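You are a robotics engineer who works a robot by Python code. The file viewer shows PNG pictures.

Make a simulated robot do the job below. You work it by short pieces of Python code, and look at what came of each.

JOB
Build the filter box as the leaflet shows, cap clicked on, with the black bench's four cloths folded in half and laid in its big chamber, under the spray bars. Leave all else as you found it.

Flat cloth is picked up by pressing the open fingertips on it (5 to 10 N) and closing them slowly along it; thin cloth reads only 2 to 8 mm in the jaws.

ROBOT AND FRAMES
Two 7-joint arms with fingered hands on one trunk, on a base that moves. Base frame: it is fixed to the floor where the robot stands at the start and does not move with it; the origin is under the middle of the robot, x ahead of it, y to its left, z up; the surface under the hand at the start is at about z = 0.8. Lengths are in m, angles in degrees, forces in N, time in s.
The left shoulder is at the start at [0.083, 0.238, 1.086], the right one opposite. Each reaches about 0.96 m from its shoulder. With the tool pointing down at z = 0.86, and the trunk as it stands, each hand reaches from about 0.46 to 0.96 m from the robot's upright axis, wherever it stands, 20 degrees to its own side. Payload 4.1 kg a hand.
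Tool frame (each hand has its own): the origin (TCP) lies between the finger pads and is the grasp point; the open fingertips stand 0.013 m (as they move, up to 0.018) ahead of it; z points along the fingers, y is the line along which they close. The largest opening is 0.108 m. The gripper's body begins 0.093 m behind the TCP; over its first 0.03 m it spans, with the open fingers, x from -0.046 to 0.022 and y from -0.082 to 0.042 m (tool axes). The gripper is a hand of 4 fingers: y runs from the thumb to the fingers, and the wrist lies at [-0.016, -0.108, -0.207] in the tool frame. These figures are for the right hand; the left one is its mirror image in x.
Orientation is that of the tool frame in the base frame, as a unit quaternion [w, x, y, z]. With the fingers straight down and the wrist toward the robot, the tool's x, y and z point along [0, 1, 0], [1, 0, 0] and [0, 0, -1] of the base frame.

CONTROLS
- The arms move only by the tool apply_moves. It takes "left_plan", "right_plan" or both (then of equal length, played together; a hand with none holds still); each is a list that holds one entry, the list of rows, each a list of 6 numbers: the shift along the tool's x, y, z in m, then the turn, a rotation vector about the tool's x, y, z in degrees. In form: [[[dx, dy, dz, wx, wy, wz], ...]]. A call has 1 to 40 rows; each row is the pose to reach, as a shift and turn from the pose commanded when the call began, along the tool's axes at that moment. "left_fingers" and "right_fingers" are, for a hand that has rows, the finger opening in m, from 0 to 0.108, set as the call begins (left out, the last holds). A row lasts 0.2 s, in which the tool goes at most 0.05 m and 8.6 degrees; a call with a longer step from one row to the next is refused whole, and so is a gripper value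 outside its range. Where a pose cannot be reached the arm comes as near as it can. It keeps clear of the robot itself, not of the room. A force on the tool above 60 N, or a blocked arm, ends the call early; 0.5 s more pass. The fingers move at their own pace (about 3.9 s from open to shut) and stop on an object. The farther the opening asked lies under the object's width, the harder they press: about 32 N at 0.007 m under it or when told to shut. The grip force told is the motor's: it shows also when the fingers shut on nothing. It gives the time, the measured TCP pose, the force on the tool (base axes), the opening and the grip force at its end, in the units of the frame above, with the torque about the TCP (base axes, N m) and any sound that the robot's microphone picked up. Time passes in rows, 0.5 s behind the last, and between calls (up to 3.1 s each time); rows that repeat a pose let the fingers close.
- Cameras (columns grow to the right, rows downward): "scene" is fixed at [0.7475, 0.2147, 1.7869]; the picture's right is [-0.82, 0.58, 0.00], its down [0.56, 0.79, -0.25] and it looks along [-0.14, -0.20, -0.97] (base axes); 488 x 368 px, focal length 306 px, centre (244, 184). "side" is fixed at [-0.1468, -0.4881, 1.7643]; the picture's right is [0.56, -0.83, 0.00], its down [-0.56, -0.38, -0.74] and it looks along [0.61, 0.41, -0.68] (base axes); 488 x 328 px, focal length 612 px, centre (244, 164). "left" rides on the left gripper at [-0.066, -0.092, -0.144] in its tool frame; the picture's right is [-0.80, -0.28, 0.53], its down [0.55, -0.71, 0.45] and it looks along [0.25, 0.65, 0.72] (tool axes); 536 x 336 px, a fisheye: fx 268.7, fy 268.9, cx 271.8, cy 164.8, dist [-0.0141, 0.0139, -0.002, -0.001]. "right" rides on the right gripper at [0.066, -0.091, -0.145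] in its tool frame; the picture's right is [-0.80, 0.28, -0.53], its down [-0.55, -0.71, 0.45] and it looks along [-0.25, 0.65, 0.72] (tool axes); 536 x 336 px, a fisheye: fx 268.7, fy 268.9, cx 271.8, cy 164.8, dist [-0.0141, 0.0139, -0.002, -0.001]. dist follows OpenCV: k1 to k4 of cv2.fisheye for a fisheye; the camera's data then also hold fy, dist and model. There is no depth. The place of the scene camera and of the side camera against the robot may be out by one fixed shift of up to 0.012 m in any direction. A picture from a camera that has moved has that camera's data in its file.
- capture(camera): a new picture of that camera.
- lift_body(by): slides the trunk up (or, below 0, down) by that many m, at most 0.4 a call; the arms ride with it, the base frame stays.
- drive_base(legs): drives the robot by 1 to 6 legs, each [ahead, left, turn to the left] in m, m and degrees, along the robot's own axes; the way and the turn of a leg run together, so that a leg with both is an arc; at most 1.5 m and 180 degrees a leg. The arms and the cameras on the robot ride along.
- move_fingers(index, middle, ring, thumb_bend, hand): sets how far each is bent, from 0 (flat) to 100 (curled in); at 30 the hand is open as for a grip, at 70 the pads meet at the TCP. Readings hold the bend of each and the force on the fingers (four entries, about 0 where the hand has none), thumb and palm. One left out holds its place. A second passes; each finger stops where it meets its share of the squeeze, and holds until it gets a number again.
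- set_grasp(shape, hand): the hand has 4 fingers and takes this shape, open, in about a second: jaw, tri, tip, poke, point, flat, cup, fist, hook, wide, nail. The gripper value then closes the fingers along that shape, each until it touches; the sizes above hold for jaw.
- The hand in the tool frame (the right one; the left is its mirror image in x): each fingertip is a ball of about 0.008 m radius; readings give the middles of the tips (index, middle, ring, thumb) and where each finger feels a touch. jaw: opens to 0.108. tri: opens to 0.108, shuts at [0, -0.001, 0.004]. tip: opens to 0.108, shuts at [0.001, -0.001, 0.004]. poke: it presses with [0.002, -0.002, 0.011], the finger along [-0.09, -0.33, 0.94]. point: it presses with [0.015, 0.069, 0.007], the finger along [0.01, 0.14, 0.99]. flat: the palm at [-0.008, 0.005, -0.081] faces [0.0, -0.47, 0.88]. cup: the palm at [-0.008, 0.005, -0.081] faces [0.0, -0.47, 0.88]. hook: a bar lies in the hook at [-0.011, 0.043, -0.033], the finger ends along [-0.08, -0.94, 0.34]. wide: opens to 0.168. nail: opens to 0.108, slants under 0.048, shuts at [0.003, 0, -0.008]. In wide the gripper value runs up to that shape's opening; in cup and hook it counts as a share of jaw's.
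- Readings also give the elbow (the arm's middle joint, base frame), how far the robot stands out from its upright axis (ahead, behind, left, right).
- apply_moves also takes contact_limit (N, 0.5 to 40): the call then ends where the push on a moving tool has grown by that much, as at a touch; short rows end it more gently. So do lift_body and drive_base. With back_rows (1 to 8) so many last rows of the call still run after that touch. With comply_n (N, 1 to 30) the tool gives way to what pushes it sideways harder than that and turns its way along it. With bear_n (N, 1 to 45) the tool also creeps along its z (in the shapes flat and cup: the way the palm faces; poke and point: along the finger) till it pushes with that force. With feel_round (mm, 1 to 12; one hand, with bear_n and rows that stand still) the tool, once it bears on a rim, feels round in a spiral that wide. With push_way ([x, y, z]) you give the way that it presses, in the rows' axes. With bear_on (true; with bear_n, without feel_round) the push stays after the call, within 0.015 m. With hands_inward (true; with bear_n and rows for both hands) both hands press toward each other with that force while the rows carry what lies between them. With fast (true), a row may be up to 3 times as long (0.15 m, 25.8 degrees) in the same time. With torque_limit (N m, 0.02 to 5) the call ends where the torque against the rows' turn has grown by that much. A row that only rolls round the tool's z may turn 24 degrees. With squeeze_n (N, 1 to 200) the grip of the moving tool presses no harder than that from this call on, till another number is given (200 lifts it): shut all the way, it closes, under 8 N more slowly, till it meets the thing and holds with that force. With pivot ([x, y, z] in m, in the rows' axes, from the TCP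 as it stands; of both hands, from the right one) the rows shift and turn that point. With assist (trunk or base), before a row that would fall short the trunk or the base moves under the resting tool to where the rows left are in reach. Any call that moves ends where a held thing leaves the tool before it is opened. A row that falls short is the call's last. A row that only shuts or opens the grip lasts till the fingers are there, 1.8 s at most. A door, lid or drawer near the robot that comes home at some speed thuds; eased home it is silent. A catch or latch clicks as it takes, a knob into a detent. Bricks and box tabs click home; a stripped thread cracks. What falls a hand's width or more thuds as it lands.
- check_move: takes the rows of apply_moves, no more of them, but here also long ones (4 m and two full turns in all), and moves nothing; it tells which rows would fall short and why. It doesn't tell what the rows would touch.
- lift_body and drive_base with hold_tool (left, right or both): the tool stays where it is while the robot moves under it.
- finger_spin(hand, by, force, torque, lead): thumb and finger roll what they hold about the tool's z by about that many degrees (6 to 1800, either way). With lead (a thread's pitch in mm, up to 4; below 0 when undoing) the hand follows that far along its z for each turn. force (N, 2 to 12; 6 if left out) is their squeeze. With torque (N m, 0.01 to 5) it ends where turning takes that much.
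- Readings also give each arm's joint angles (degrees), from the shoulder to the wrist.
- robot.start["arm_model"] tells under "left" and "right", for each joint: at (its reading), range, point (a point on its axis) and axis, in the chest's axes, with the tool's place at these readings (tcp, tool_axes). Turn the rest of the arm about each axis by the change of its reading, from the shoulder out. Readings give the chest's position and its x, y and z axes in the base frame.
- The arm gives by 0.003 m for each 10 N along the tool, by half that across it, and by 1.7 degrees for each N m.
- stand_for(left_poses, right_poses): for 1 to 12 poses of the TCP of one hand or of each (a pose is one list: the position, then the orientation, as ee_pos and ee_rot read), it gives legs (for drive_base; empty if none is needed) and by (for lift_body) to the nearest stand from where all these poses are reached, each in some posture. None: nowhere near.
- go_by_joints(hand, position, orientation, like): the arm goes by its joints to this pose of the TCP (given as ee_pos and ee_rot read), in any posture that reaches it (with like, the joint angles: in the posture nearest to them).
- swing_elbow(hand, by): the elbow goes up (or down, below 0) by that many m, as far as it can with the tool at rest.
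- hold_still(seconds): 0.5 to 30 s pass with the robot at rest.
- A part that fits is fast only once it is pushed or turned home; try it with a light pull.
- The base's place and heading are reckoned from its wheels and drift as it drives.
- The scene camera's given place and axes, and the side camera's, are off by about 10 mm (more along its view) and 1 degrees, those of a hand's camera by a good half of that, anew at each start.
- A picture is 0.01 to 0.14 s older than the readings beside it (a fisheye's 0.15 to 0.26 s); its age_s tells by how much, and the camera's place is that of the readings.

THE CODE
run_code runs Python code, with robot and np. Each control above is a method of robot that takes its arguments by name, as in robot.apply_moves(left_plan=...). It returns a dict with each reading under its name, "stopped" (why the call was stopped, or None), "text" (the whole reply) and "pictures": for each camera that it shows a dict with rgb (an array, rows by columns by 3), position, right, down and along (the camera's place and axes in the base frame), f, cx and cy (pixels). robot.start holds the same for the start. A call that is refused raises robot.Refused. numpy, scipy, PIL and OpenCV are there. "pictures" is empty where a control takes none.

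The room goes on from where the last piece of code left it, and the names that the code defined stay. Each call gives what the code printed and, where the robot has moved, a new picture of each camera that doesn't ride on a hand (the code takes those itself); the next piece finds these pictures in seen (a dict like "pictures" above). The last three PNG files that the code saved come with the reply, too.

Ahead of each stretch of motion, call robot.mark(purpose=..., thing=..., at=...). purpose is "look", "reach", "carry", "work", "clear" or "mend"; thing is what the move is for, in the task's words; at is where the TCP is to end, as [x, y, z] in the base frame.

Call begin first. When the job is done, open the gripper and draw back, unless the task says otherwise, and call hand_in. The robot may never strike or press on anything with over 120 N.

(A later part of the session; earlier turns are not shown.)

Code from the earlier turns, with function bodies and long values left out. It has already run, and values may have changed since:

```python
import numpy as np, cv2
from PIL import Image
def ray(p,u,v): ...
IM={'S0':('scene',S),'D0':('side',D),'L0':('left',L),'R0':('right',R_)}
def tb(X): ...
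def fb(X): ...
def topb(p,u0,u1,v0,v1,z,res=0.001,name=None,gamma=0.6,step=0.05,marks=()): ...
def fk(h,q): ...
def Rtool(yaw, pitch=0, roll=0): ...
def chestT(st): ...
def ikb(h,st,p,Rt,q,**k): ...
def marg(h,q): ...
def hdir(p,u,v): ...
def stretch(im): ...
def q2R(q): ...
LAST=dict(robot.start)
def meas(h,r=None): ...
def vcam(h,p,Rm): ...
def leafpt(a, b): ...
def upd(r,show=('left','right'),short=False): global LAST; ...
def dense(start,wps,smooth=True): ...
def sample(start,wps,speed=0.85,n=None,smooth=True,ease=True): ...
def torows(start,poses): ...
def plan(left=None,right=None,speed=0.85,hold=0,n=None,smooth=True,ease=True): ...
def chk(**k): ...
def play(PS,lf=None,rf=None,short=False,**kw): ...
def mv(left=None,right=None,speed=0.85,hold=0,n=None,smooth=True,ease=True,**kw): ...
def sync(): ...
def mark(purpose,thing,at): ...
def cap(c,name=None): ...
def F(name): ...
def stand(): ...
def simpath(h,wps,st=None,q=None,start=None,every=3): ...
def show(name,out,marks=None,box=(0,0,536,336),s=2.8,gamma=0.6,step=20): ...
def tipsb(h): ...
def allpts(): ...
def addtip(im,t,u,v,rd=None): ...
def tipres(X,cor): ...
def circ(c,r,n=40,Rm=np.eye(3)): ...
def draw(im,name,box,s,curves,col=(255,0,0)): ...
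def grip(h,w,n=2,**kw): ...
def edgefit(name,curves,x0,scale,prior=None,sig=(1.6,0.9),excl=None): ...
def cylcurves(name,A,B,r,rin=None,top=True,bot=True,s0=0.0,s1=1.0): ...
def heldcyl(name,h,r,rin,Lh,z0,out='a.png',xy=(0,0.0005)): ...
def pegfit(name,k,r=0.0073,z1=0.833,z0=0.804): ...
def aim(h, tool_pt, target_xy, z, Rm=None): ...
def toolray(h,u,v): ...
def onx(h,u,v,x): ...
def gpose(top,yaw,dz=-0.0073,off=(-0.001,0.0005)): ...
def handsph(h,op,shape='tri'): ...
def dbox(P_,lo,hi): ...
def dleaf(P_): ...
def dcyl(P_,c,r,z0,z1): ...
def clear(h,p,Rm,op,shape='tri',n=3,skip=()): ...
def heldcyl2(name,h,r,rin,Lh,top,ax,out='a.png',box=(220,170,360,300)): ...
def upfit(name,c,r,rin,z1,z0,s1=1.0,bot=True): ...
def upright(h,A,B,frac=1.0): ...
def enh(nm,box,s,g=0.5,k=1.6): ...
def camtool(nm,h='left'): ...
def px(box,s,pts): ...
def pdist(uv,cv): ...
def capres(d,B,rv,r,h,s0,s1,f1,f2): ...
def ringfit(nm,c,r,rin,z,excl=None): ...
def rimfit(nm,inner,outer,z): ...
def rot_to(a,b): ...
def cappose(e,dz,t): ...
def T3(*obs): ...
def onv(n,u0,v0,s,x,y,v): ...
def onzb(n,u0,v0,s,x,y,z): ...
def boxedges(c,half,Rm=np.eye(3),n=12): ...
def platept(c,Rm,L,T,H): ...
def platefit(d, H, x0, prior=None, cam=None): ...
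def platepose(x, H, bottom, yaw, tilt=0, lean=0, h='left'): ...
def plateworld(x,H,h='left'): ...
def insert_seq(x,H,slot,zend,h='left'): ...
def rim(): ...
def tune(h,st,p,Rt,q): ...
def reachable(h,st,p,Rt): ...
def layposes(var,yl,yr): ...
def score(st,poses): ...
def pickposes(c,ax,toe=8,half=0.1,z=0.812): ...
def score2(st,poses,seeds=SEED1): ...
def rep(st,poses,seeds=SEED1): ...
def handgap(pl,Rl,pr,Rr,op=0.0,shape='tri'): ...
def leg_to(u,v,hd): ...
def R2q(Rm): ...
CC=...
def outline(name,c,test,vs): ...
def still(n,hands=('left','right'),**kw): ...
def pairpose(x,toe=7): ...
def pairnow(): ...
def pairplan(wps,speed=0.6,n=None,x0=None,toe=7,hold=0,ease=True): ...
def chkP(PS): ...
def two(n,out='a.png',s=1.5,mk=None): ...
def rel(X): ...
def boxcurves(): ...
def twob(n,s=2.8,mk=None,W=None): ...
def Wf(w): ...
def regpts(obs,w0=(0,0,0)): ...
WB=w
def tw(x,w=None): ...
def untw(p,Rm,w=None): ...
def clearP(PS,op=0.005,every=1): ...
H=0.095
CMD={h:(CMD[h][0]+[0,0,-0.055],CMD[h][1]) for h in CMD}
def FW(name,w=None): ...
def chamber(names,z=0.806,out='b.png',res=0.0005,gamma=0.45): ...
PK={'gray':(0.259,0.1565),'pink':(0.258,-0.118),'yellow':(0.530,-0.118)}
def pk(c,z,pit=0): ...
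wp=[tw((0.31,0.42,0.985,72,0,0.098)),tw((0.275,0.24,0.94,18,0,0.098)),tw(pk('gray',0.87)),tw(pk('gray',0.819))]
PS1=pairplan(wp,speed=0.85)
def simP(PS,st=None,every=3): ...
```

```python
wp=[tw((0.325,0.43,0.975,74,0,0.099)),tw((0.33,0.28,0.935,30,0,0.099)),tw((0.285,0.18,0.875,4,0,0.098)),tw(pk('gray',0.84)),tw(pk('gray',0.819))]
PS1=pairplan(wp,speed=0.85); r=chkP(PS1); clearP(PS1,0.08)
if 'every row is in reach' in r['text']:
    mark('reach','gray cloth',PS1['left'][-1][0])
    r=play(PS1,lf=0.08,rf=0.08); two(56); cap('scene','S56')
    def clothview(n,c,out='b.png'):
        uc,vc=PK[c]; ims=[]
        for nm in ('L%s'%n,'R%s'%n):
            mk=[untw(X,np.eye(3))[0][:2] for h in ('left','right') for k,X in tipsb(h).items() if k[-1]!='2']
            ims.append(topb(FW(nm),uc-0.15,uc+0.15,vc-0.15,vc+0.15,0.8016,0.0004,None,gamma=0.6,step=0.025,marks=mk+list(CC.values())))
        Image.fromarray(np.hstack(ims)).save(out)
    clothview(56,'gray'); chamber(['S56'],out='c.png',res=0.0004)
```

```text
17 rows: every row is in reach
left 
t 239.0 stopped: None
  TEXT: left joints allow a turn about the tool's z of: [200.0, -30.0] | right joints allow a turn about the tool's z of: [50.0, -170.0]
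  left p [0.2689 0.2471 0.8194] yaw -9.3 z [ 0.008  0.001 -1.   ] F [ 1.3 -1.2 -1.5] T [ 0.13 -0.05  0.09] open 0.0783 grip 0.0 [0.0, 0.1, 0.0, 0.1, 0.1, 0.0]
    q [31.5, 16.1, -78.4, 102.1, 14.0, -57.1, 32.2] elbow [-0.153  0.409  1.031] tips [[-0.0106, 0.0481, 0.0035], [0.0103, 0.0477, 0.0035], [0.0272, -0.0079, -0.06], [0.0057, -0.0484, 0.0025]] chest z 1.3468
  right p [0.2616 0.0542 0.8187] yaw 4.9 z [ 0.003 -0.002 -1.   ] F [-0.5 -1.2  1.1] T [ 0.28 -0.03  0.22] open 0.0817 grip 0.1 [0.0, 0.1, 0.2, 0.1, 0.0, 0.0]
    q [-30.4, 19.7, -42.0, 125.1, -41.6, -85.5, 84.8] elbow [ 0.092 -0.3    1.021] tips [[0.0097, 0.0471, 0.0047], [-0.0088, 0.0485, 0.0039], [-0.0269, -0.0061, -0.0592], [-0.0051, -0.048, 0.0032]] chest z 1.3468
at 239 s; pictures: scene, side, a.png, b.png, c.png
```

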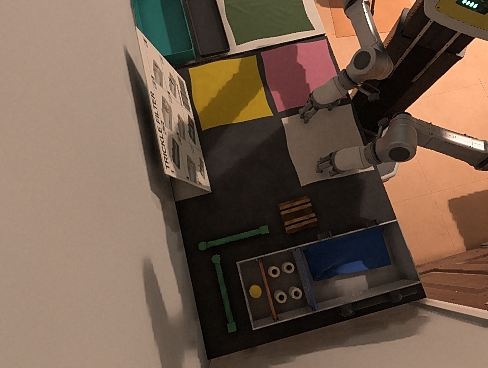

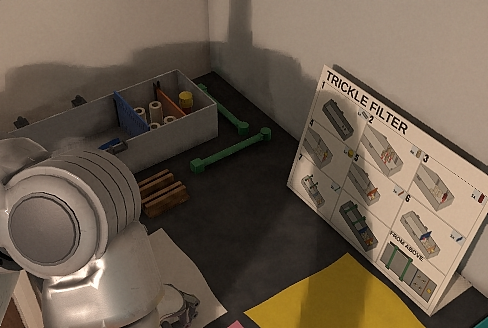

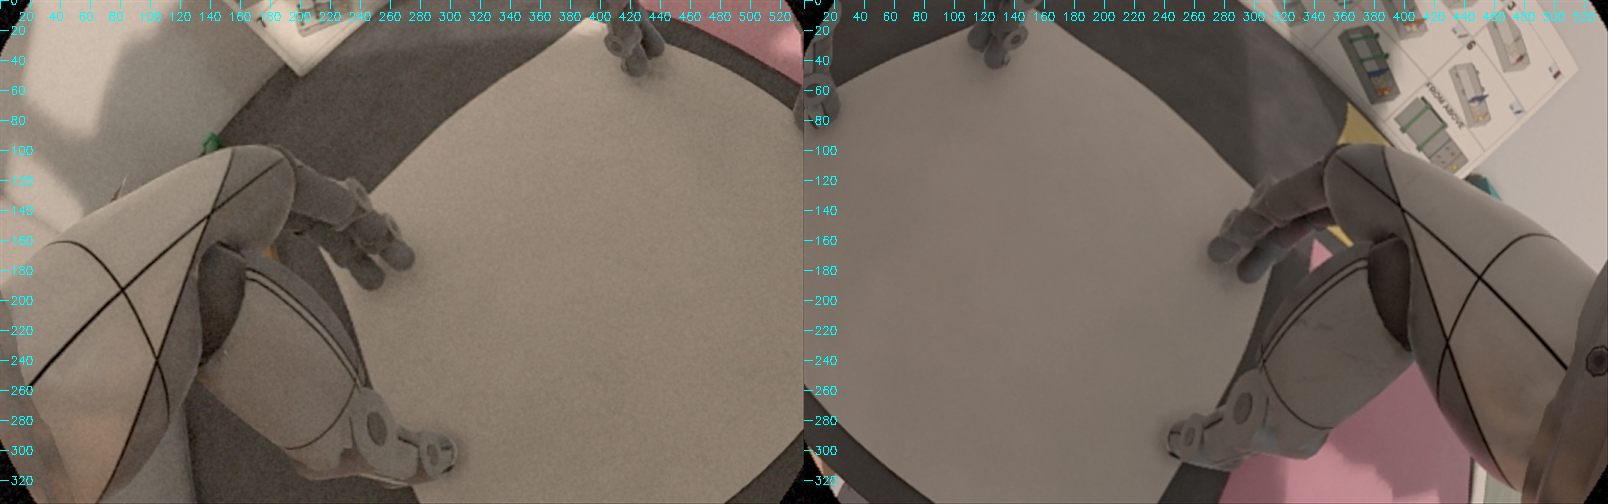

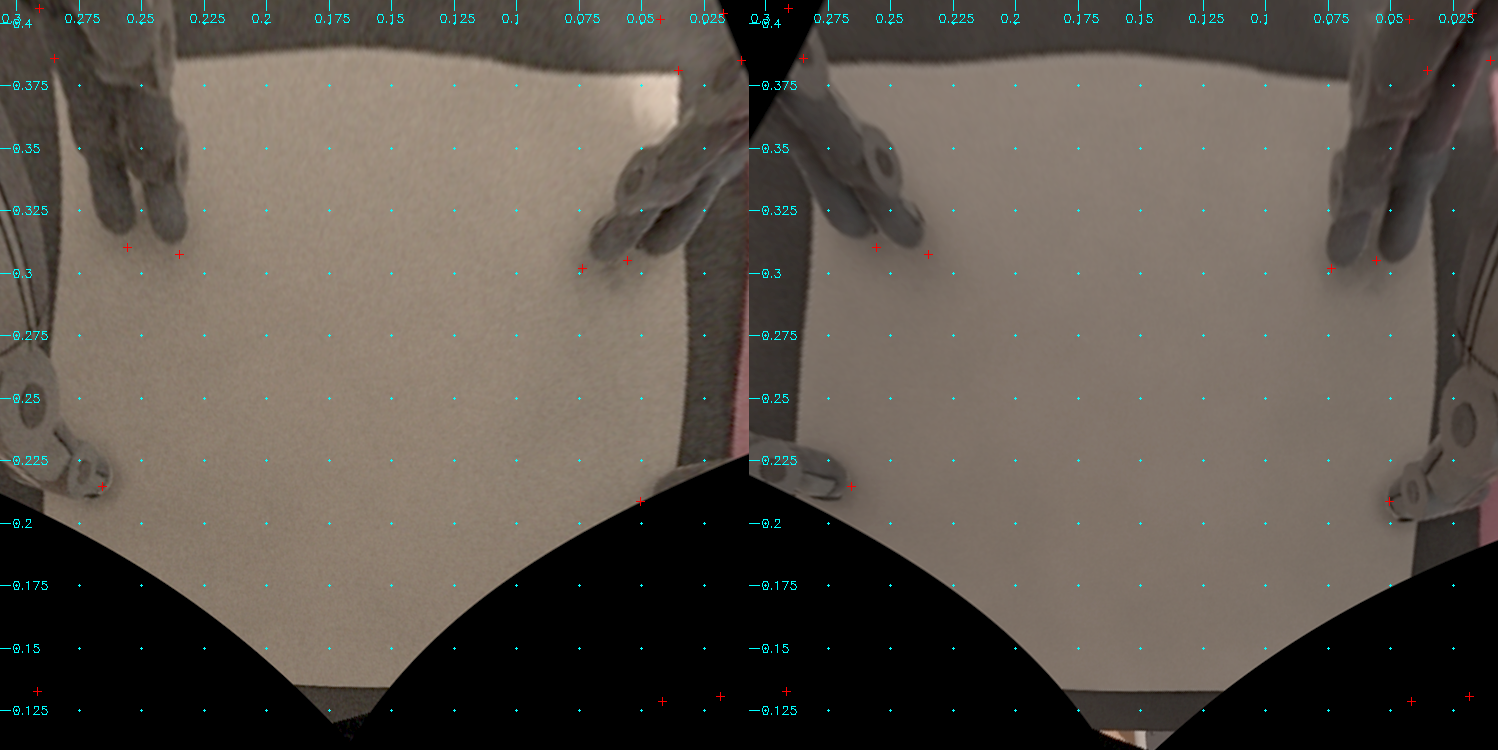

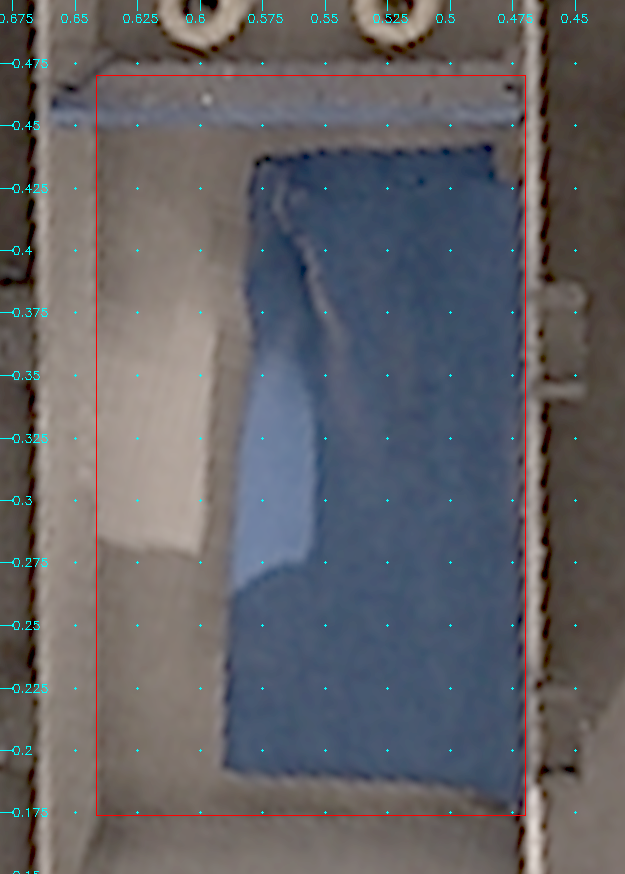

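```python
mark('work','gray cloth',CMD['left'][0]-[0,0,0.006])
r=still(4,bear_n=6,short=True)
r=still(12,bear_n=6,lf=0.0,rf=0.0,squeeze_n=7.5)
def pinchview(n):
    two(n)
    a=show('L%s'%n,None,box=(416,0,536,120),s=6,gamma=0.6); b=show('R%s'%n,None,box=(20,0,140,120),s=6,gamma=0.6); Image.fromarray(np.hstack([a,b])).save('b.png')
pinchview(57)
```

```text
t 240.3 stopped: None
  TEXT: left joints allow a turn about the tool's z of: [180.0, -30.0] | right joints allow a turn about the tool's z of: [50.0, -170.0]
  left p [0.2693 0.2472 0.812 ] yaw -9.3 z [ 0.015  0.003 -1.   ] F [-0.9  1.5  7.4] T [-0.   -0.45  0.22] open 0.0783 grip 0.2 [0.0, 0.0, 0.1, 0.0, 0.0, 0.0]
  right p [0.2615 0.0546 0.814 ] yaw 4.8 z [ 0.008 -0.003 -1.   ] F [ 1.2 -0.3  1.9] T [0.11 0.03 0.12] open 0.0821 grip 0.0 [0.0, 0.0, 0.1, 0.1, 0.0, 0.0]
t 246.8 stopped: None
  TEXT: left joints allow a turn about the tool's z of: [180.0, -30.0] | right joints allow a turn about the tool's z of: [50.0, -170.0]
  left p [0.2709 0.2474 0.8137] yaw -9.3 z [ 0.015  0.003 -1.   ] F [3.4 0.5 7.5] T [ 0.2  -0.27  0.05] open 0.0038 grip 7.7 [0.1, 0.1, 0.1, 0.1, 0.0, 0.0]
    q [31.1, 15.8, -78.4, 100.9, 13.4, -55.8, 31.8] elbow [-0.152  0.406  1.029] tips [[-0.0089, 0.0069, 0.003], [0.0073, 0.0041, 0.0044], [0.0267, -0.0035, -0.0714], [-0.0003, -0.0112, 0.0022]] chest z 1.347
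  right p [0.2624 0.0549 0.8127] yaw 4.8 z [ 0.008  0.002 -1.   ] F [1.6 0.1 6.8] T [0.01 0.1  0.07] open 0.0243 grip 7.2 [0.0, 0.0, 0.1, 0.1, 0.0, 0.1]
    q [-30.5, 19.5, -41.7, 123.8, -41.9, -84.2, 85.5] elbow [ 0.091 -0.299  1.021] tips [[0.0087, 0.0102, 0.0027], [-0.0092, 0.0263, 0.003], [-0.0269, -0.0053, -0.0711], [0.0008, -0.0126, 0.0012]] chest z 1.347
at 247 s; pictures: scene, side, a.png, b.png
```

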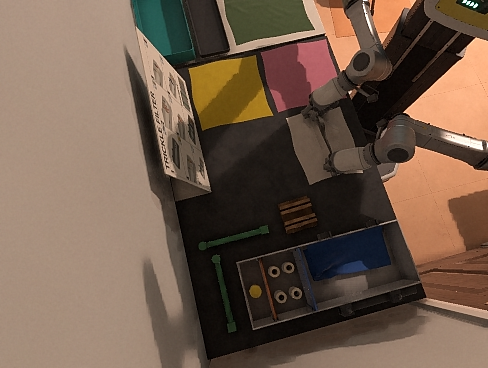

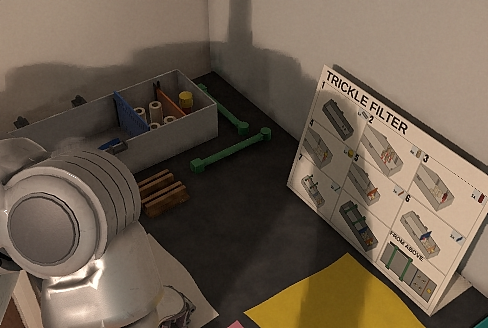

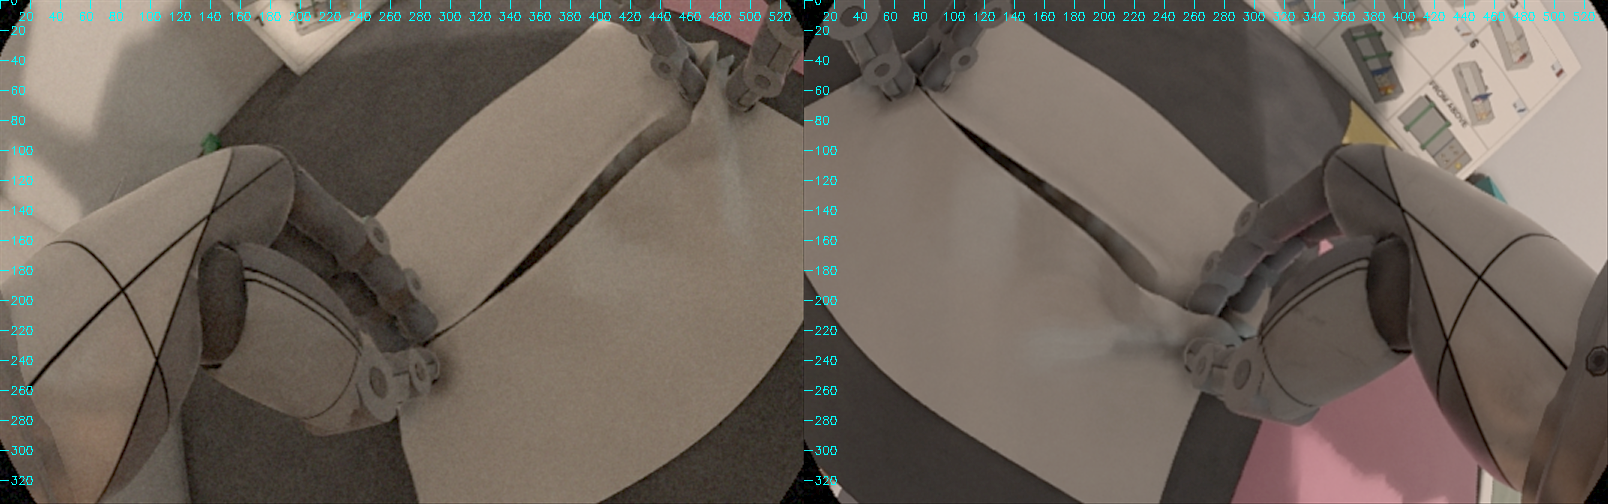

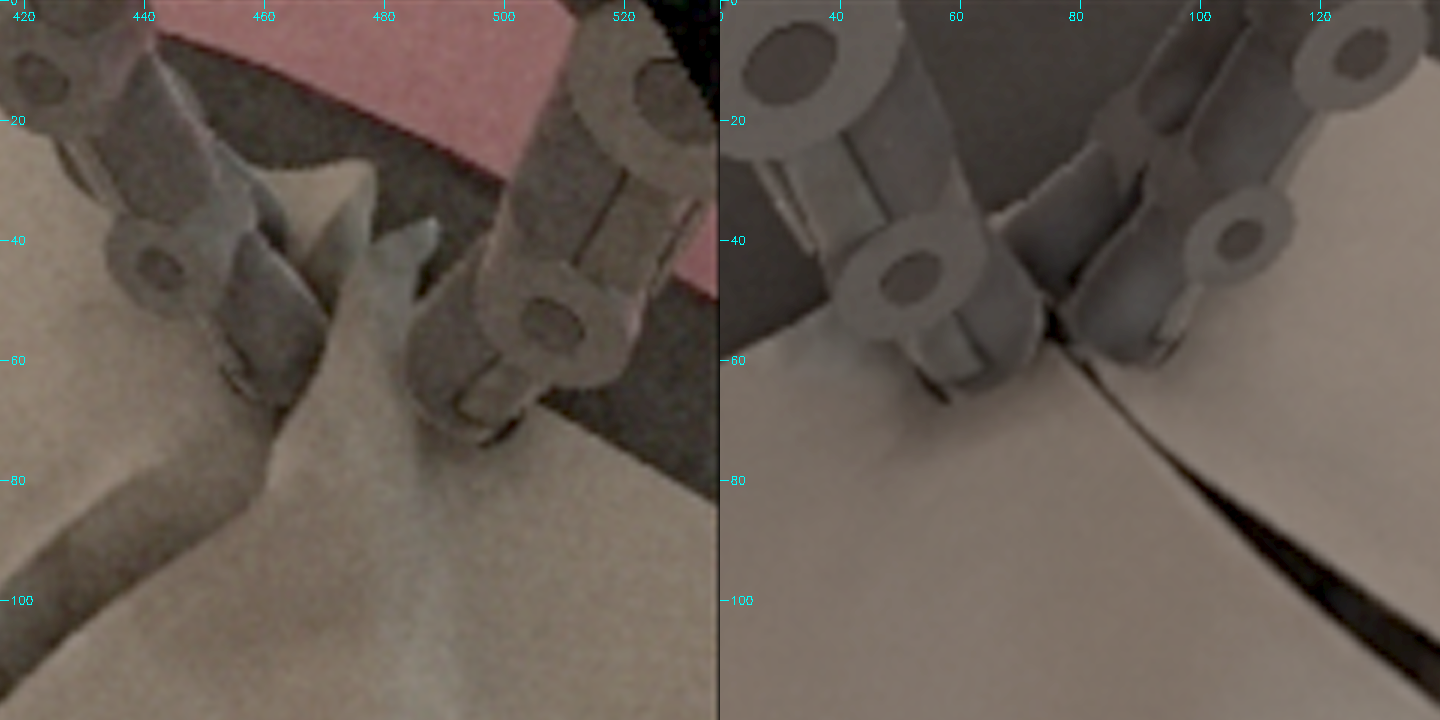

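```python
def onv(n,x,y,v):
    p=F(n); d=tb(ray(p,x,y)); o=tb(p['position']); return (o+d*(v-o[1])/d[1]).round(4)
for xy in ((477,28),(487,37),(478,41),(458,29),(505,68)): print(xy,onv('L57',*xy,0.026),onv('L57',*xy,0.032))
cap('scene','S57'); clothview(57,'gray','a.png')
uc,vc=PK['gray']; topb(F('S57'),uc-0.15,uc+0.15,vc-0.15,vc+0.15,0.8016,0.0004,'b.png',gamma=0.6,step=0.025,marks=list(CC.values()));
im=show('R57',None,box=(0,0,336,336),s=3,gamma=1.0); im=np.clip((im.astype(float)-70)*3,0,255).astype(np.uint8); Image.fromarray(im).save('c.png')
```

```text
(477, 28) [0.2813 0.026  0.8104] [0.2776 0.032  0.8154]
(487, 37) [0.2717 0.026  0.8055] [0.2684 0.032  0.8107]
(478, 41) [0.2812 0.026  0.7969] [0.2775 0.032  0.8024]
(458, 29) [0.302  0.026  0.8008] [0.2976 0.032  0.8062]
(505, 68) [0.2533 0.026  0.7822] [0.2506 0.032  0.7883]
at 247 s; pictures: a.png, b.png, c.png
```

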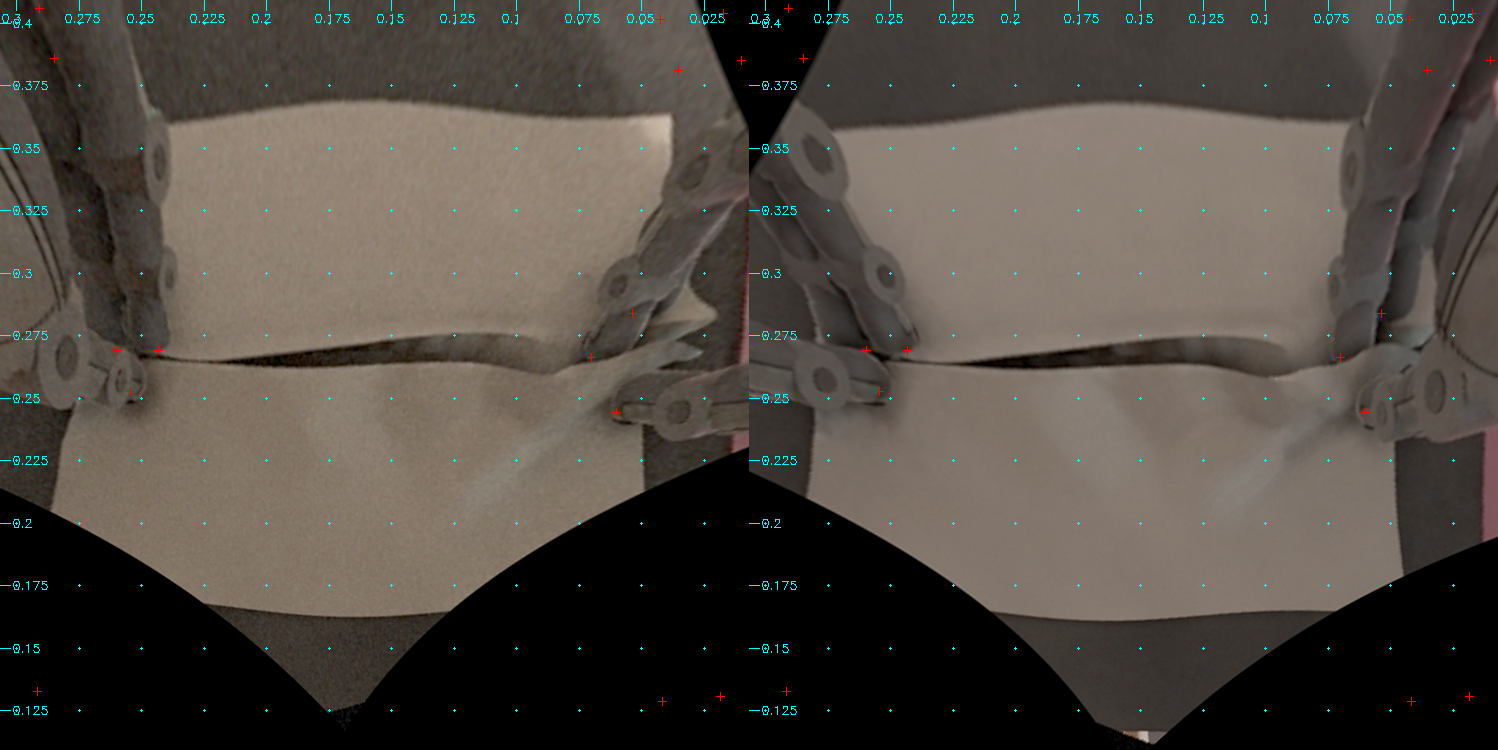

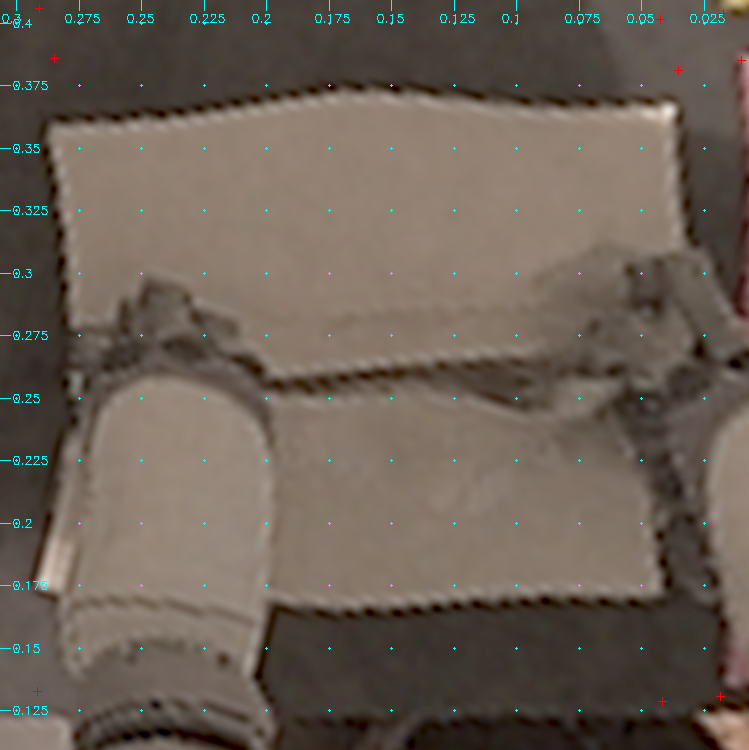

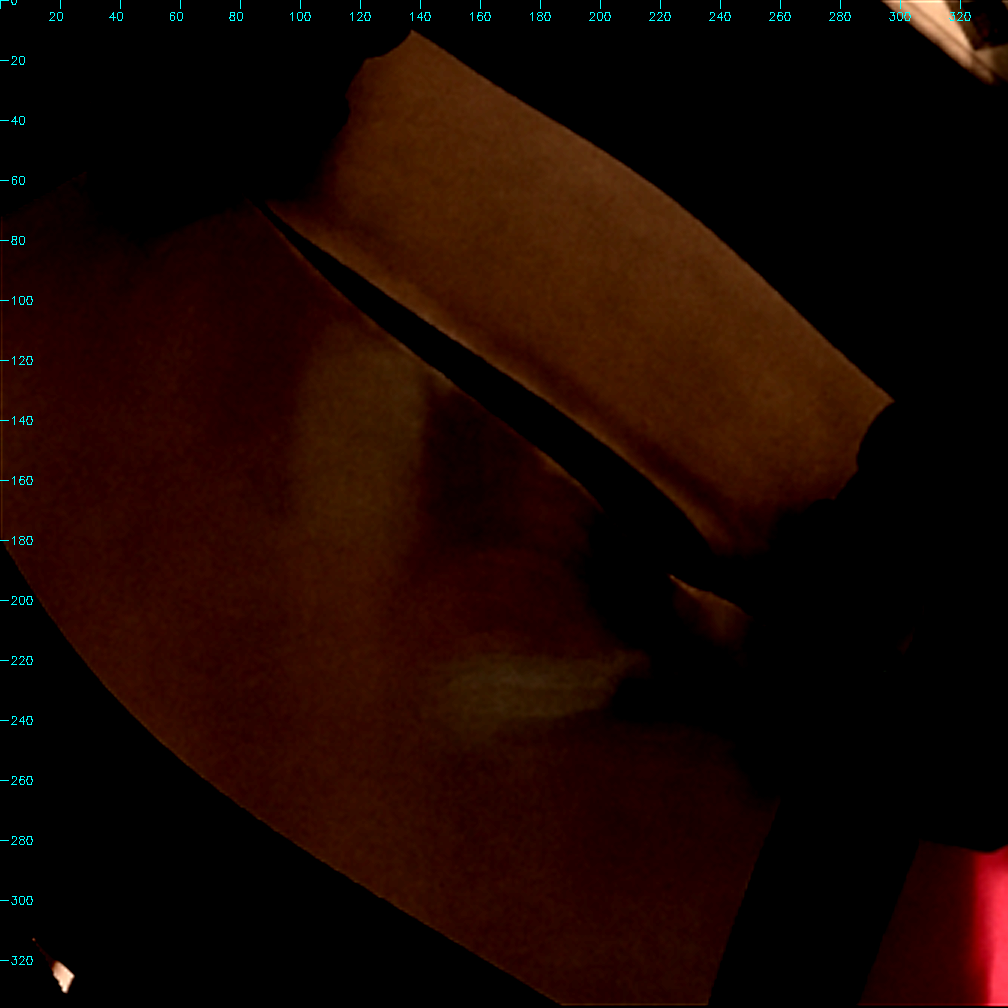

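```python
mark('mend','gray cloth',CMD['left'][0])
r=still(9,bear_n=5,lf=0.086,rf=0.086)
two(58); clothview(58,'gray','b.png')
```

```text
t 249.7 stopped: None
  TEXT: left joints allow a turn about the tool's z of: [180.0, -30.0] | right joints allow a turn about the tool's z of: [50.0, -170.0]
  left p [0.2691 0.2469 0.8123] yaw -9.3 z [ 0.013 -0.    -1.   ] F [ 1.  -0.6  4.6] T [-0.02 -0.15  0.07] open 0.0798 grip 0.3 [0.0, 0.1, 0.1, 0.0, 0.1, 0.0]
    q [31.0, 15.9, -78.4, 100.9, 13.5, -55.9, 31.9] elbow [-0.153  0.406  1.029] tips [[-0.0082, 0.0485, 0.005], [0.0096, 0.0477, 0.0038], [0.0261, -0.0067, -0.0622], [0.0053, -0.0482, 0.003]] chest z 1.3469
  right p [0.2624 0.0552 0.8136] yaw 4.8 z [ 0.011 -0.002 -1.   ] F [1.6 0.4 5.6] T [-0.06 -0.04  0.03] open 0.0794 grip 1.2 [0.1, 0.0, 0.1, 0.0, 0.1, 0.1]
    q [-30.4, 19.4, -41.7, 123.9, -41.9, -84.4, 85.2] elbow [ 0.09  -0.298  1.021] tips [[0.0096, 0.0436, 0.0053], [-0.0092, 0.0479, 0.0035], [-0.027, -0.0066, -0.0639], [-0.0045, -0.0471, 0.0023]] chest z 1.3469
at 250 s; pictures: scene, side, a.png, b.png
```

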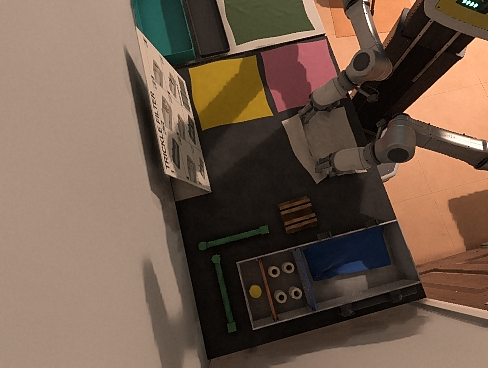

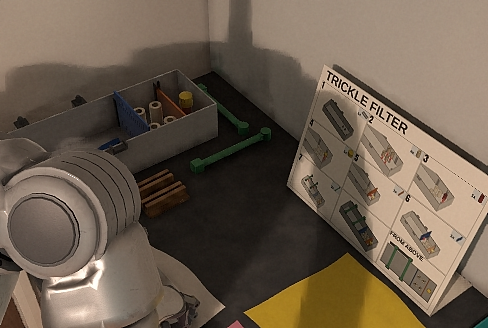

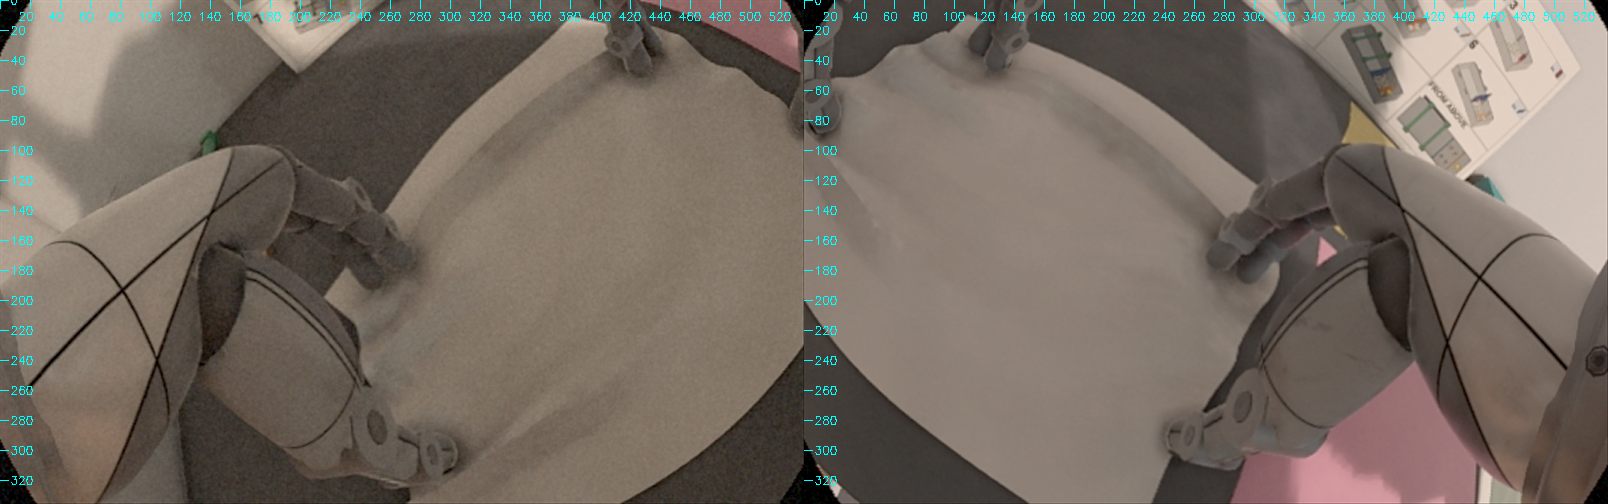

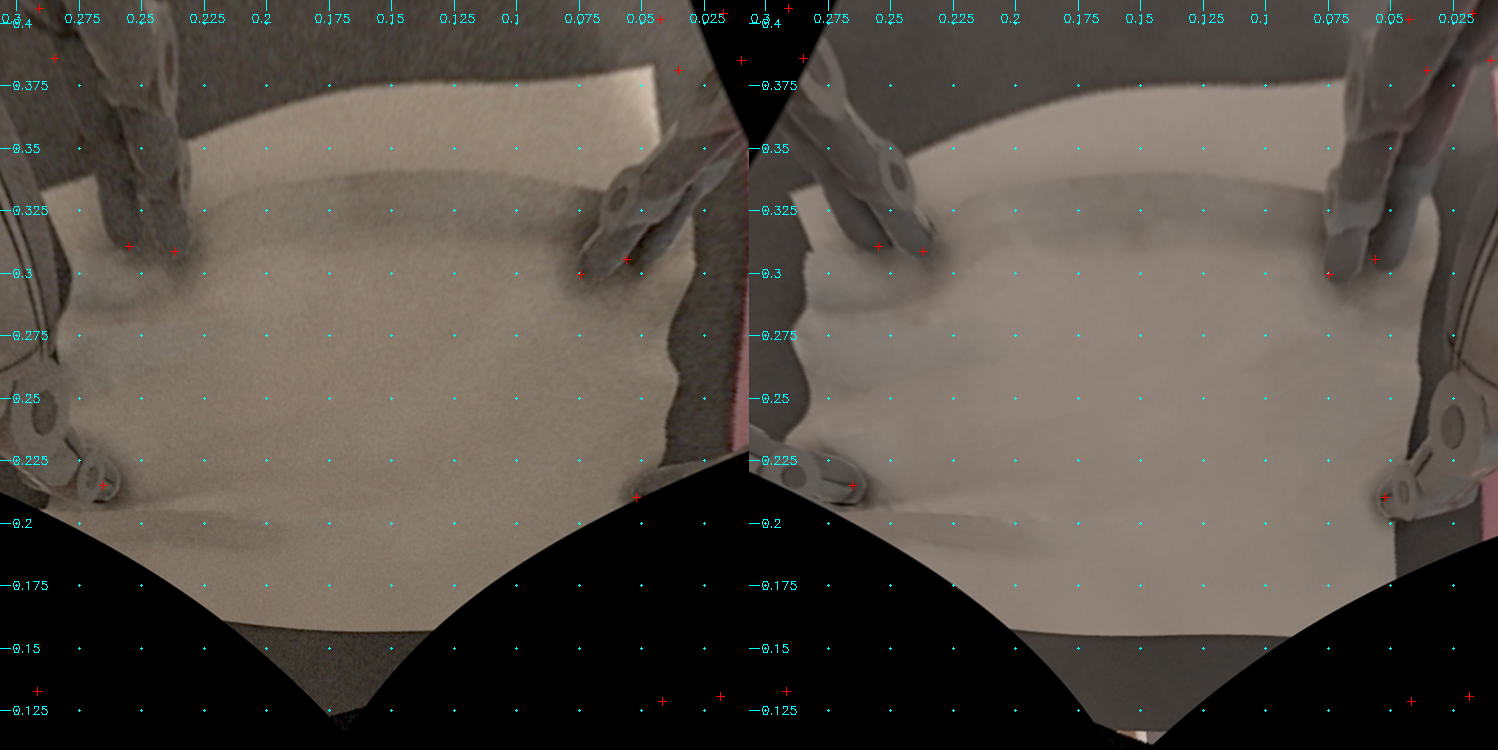

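```python
cap('scene','S58'); uc,vc=PK['gray']; topb(F('S58'),uc-0.15,uc+0.15,vc-0.15,vc+0.15,0.8016,0.0004,'b.png',gamma=0.6,step=0.025,marks=list(CC.values()));
a=show('R58',None,box=(0,0,200,140),s=6,gamma=0.7); Image.fromarray(a).save('a.png')
a=show('L58',None,box=(180,100,380,336),s=4,gamma=0.7); Image.fromarray(a).save('c.png')
```

```text
at 250 s; pictures: b.png, a.png, c.png
```

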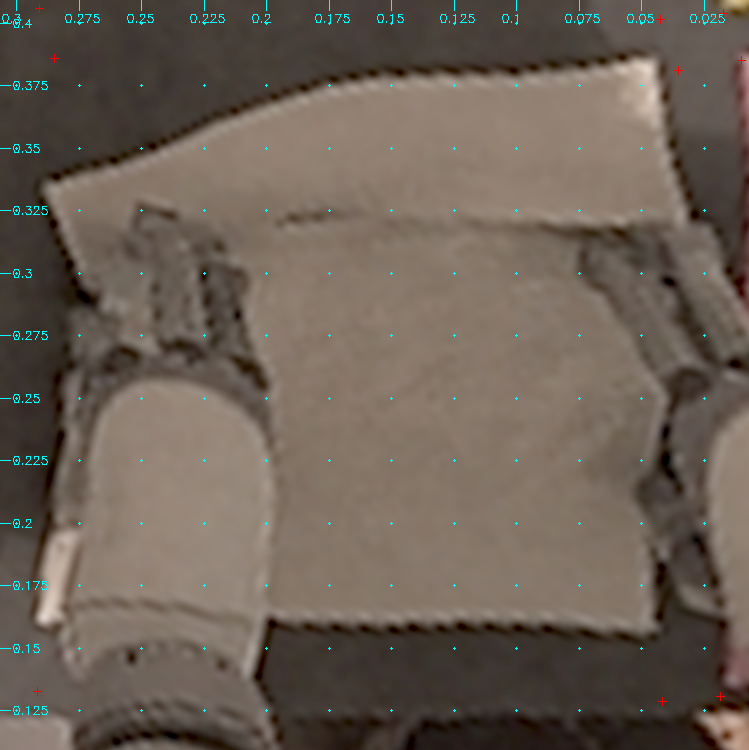

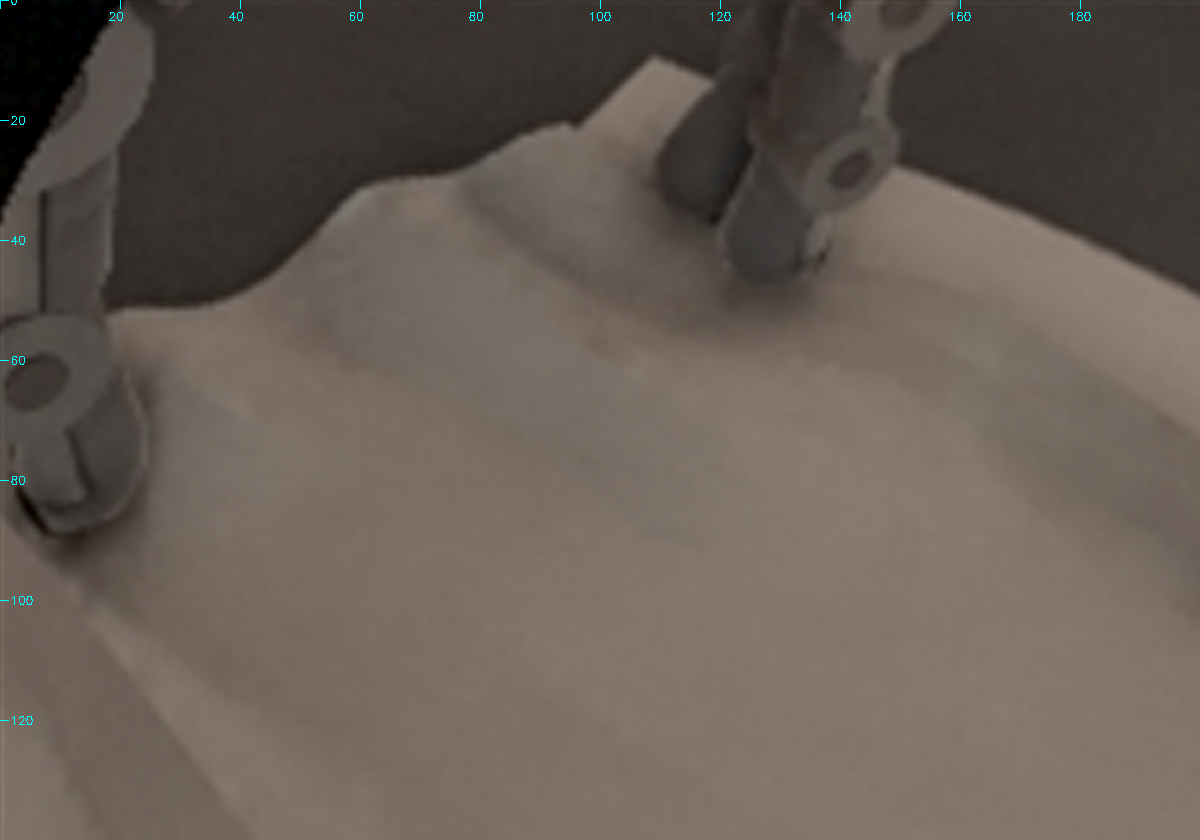

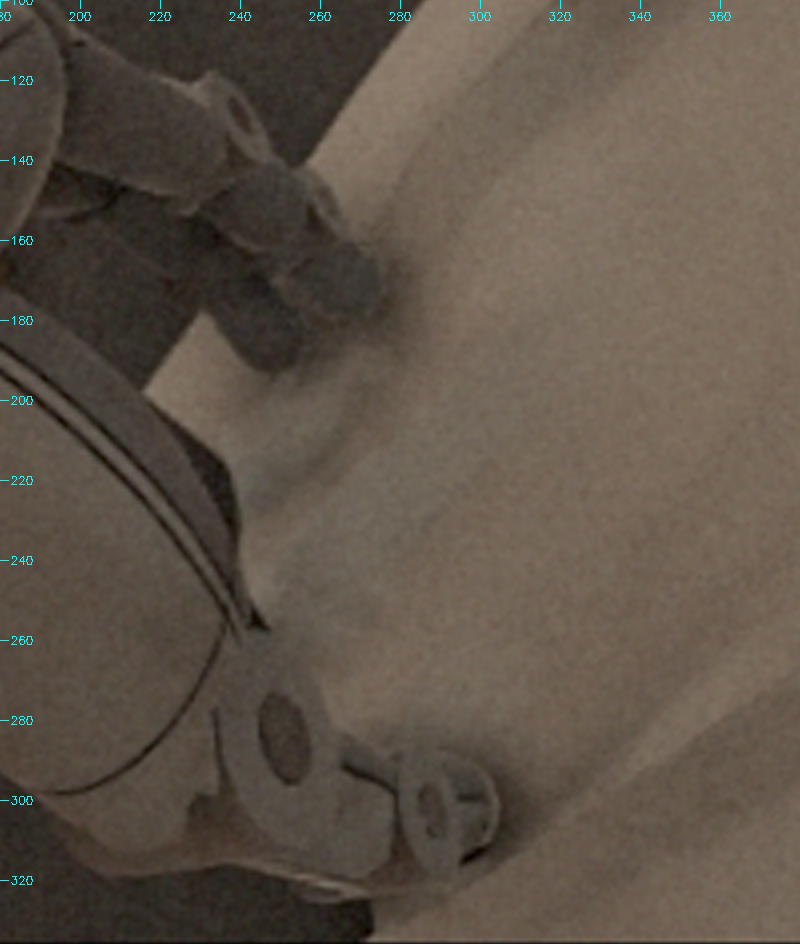

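```python
pl,Rl=CMD['left']; pr,Rr=CMD['right']
mark('look','gray cloth',pl+[-0.005,0.05,0.07])
PS=plan(left=[(pl+[0,0,0.025],Rl),(pl+[-0.005,0.05,0.07],Rl)],right=[(pr+[0,0,0.025],Rr),(pr+[-0.005,0.0,0.07],Rr)],n=6)
# rise first, then close
r=play({h:PS[h][:2] for h in PS},short=True)
r=play({h:PS[h][2:]+[PS[h][-1]]*2 for h in PS},lf=0.04,rf=0.04,short=True)
two(59,s=1.5); clothview(59,'gray','b.png'); cap('scene','S59')
topb(F('S59'),uc-0.15,uc+0.15,vc-0.15,vc+0.15,0.8016,0.0004,'c.png',gamma=0.6,step=0.025,marks=list(CC.values()));
```

```text
t 251.2 stopped: None
  TEXT: left joints allow a turn about the tool's z of: [220.0, -30.0] | right joints allow a turn about the tool's z of: [50.0, -170.0]
  left p [0.2684 0.2487 0.8418] yaw -9.3 z [ 0.008  0.001 -1.   ] F [ 0.8 -1.2 -1.4] T [ 0.26 -0.18  0.21] open 0.0851 grip 0.1 [0.1, 0.1, 0.0, 0.0, 0.1, 0.0]
  right p [0.2616 0.0542 0.8342] yaw 4.8 z [ 0.006 -0.002 -1.   ] F [ 0.2  0.5 -1.2] T [ 0.06 -0.11  0.01] open 0.0882 grip 0.0 [0.0, 0.0, 0.0, 0.0, 0.0, 0.0]
t 252.9 stopped: None
  TEXT: left joints allow a turn about the tool's z of: [220.0, -80.0] | right joints allow a turn about the tool's z of: [40.0, -300.0]
  left p [0.2645 0.2979 0.8797] yaw -9.3 z [ 0.008  0.001 -1.   ] F [ 0.3  0.  -0.8] T [ 0.1  -0.1   0.08] open 0.0388 grip 0.0 [0.0, 0.0, 0.0, 0.0, 0.0, 0.0]
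  right p [0.2567 0.0545 0.881 ] yaw 4.8 z [ 0.006 -0.002 -1.   ] F [ 1.1 -0.2 -2. ] T [0.21 0.08 0.06] open 0.0395 grip 0.1 [0.0, 0.0, 0.1, 0.1, 0.1, 0.1]
at 253 s; pictures: scene, side, a.png, b.png, c.png
```

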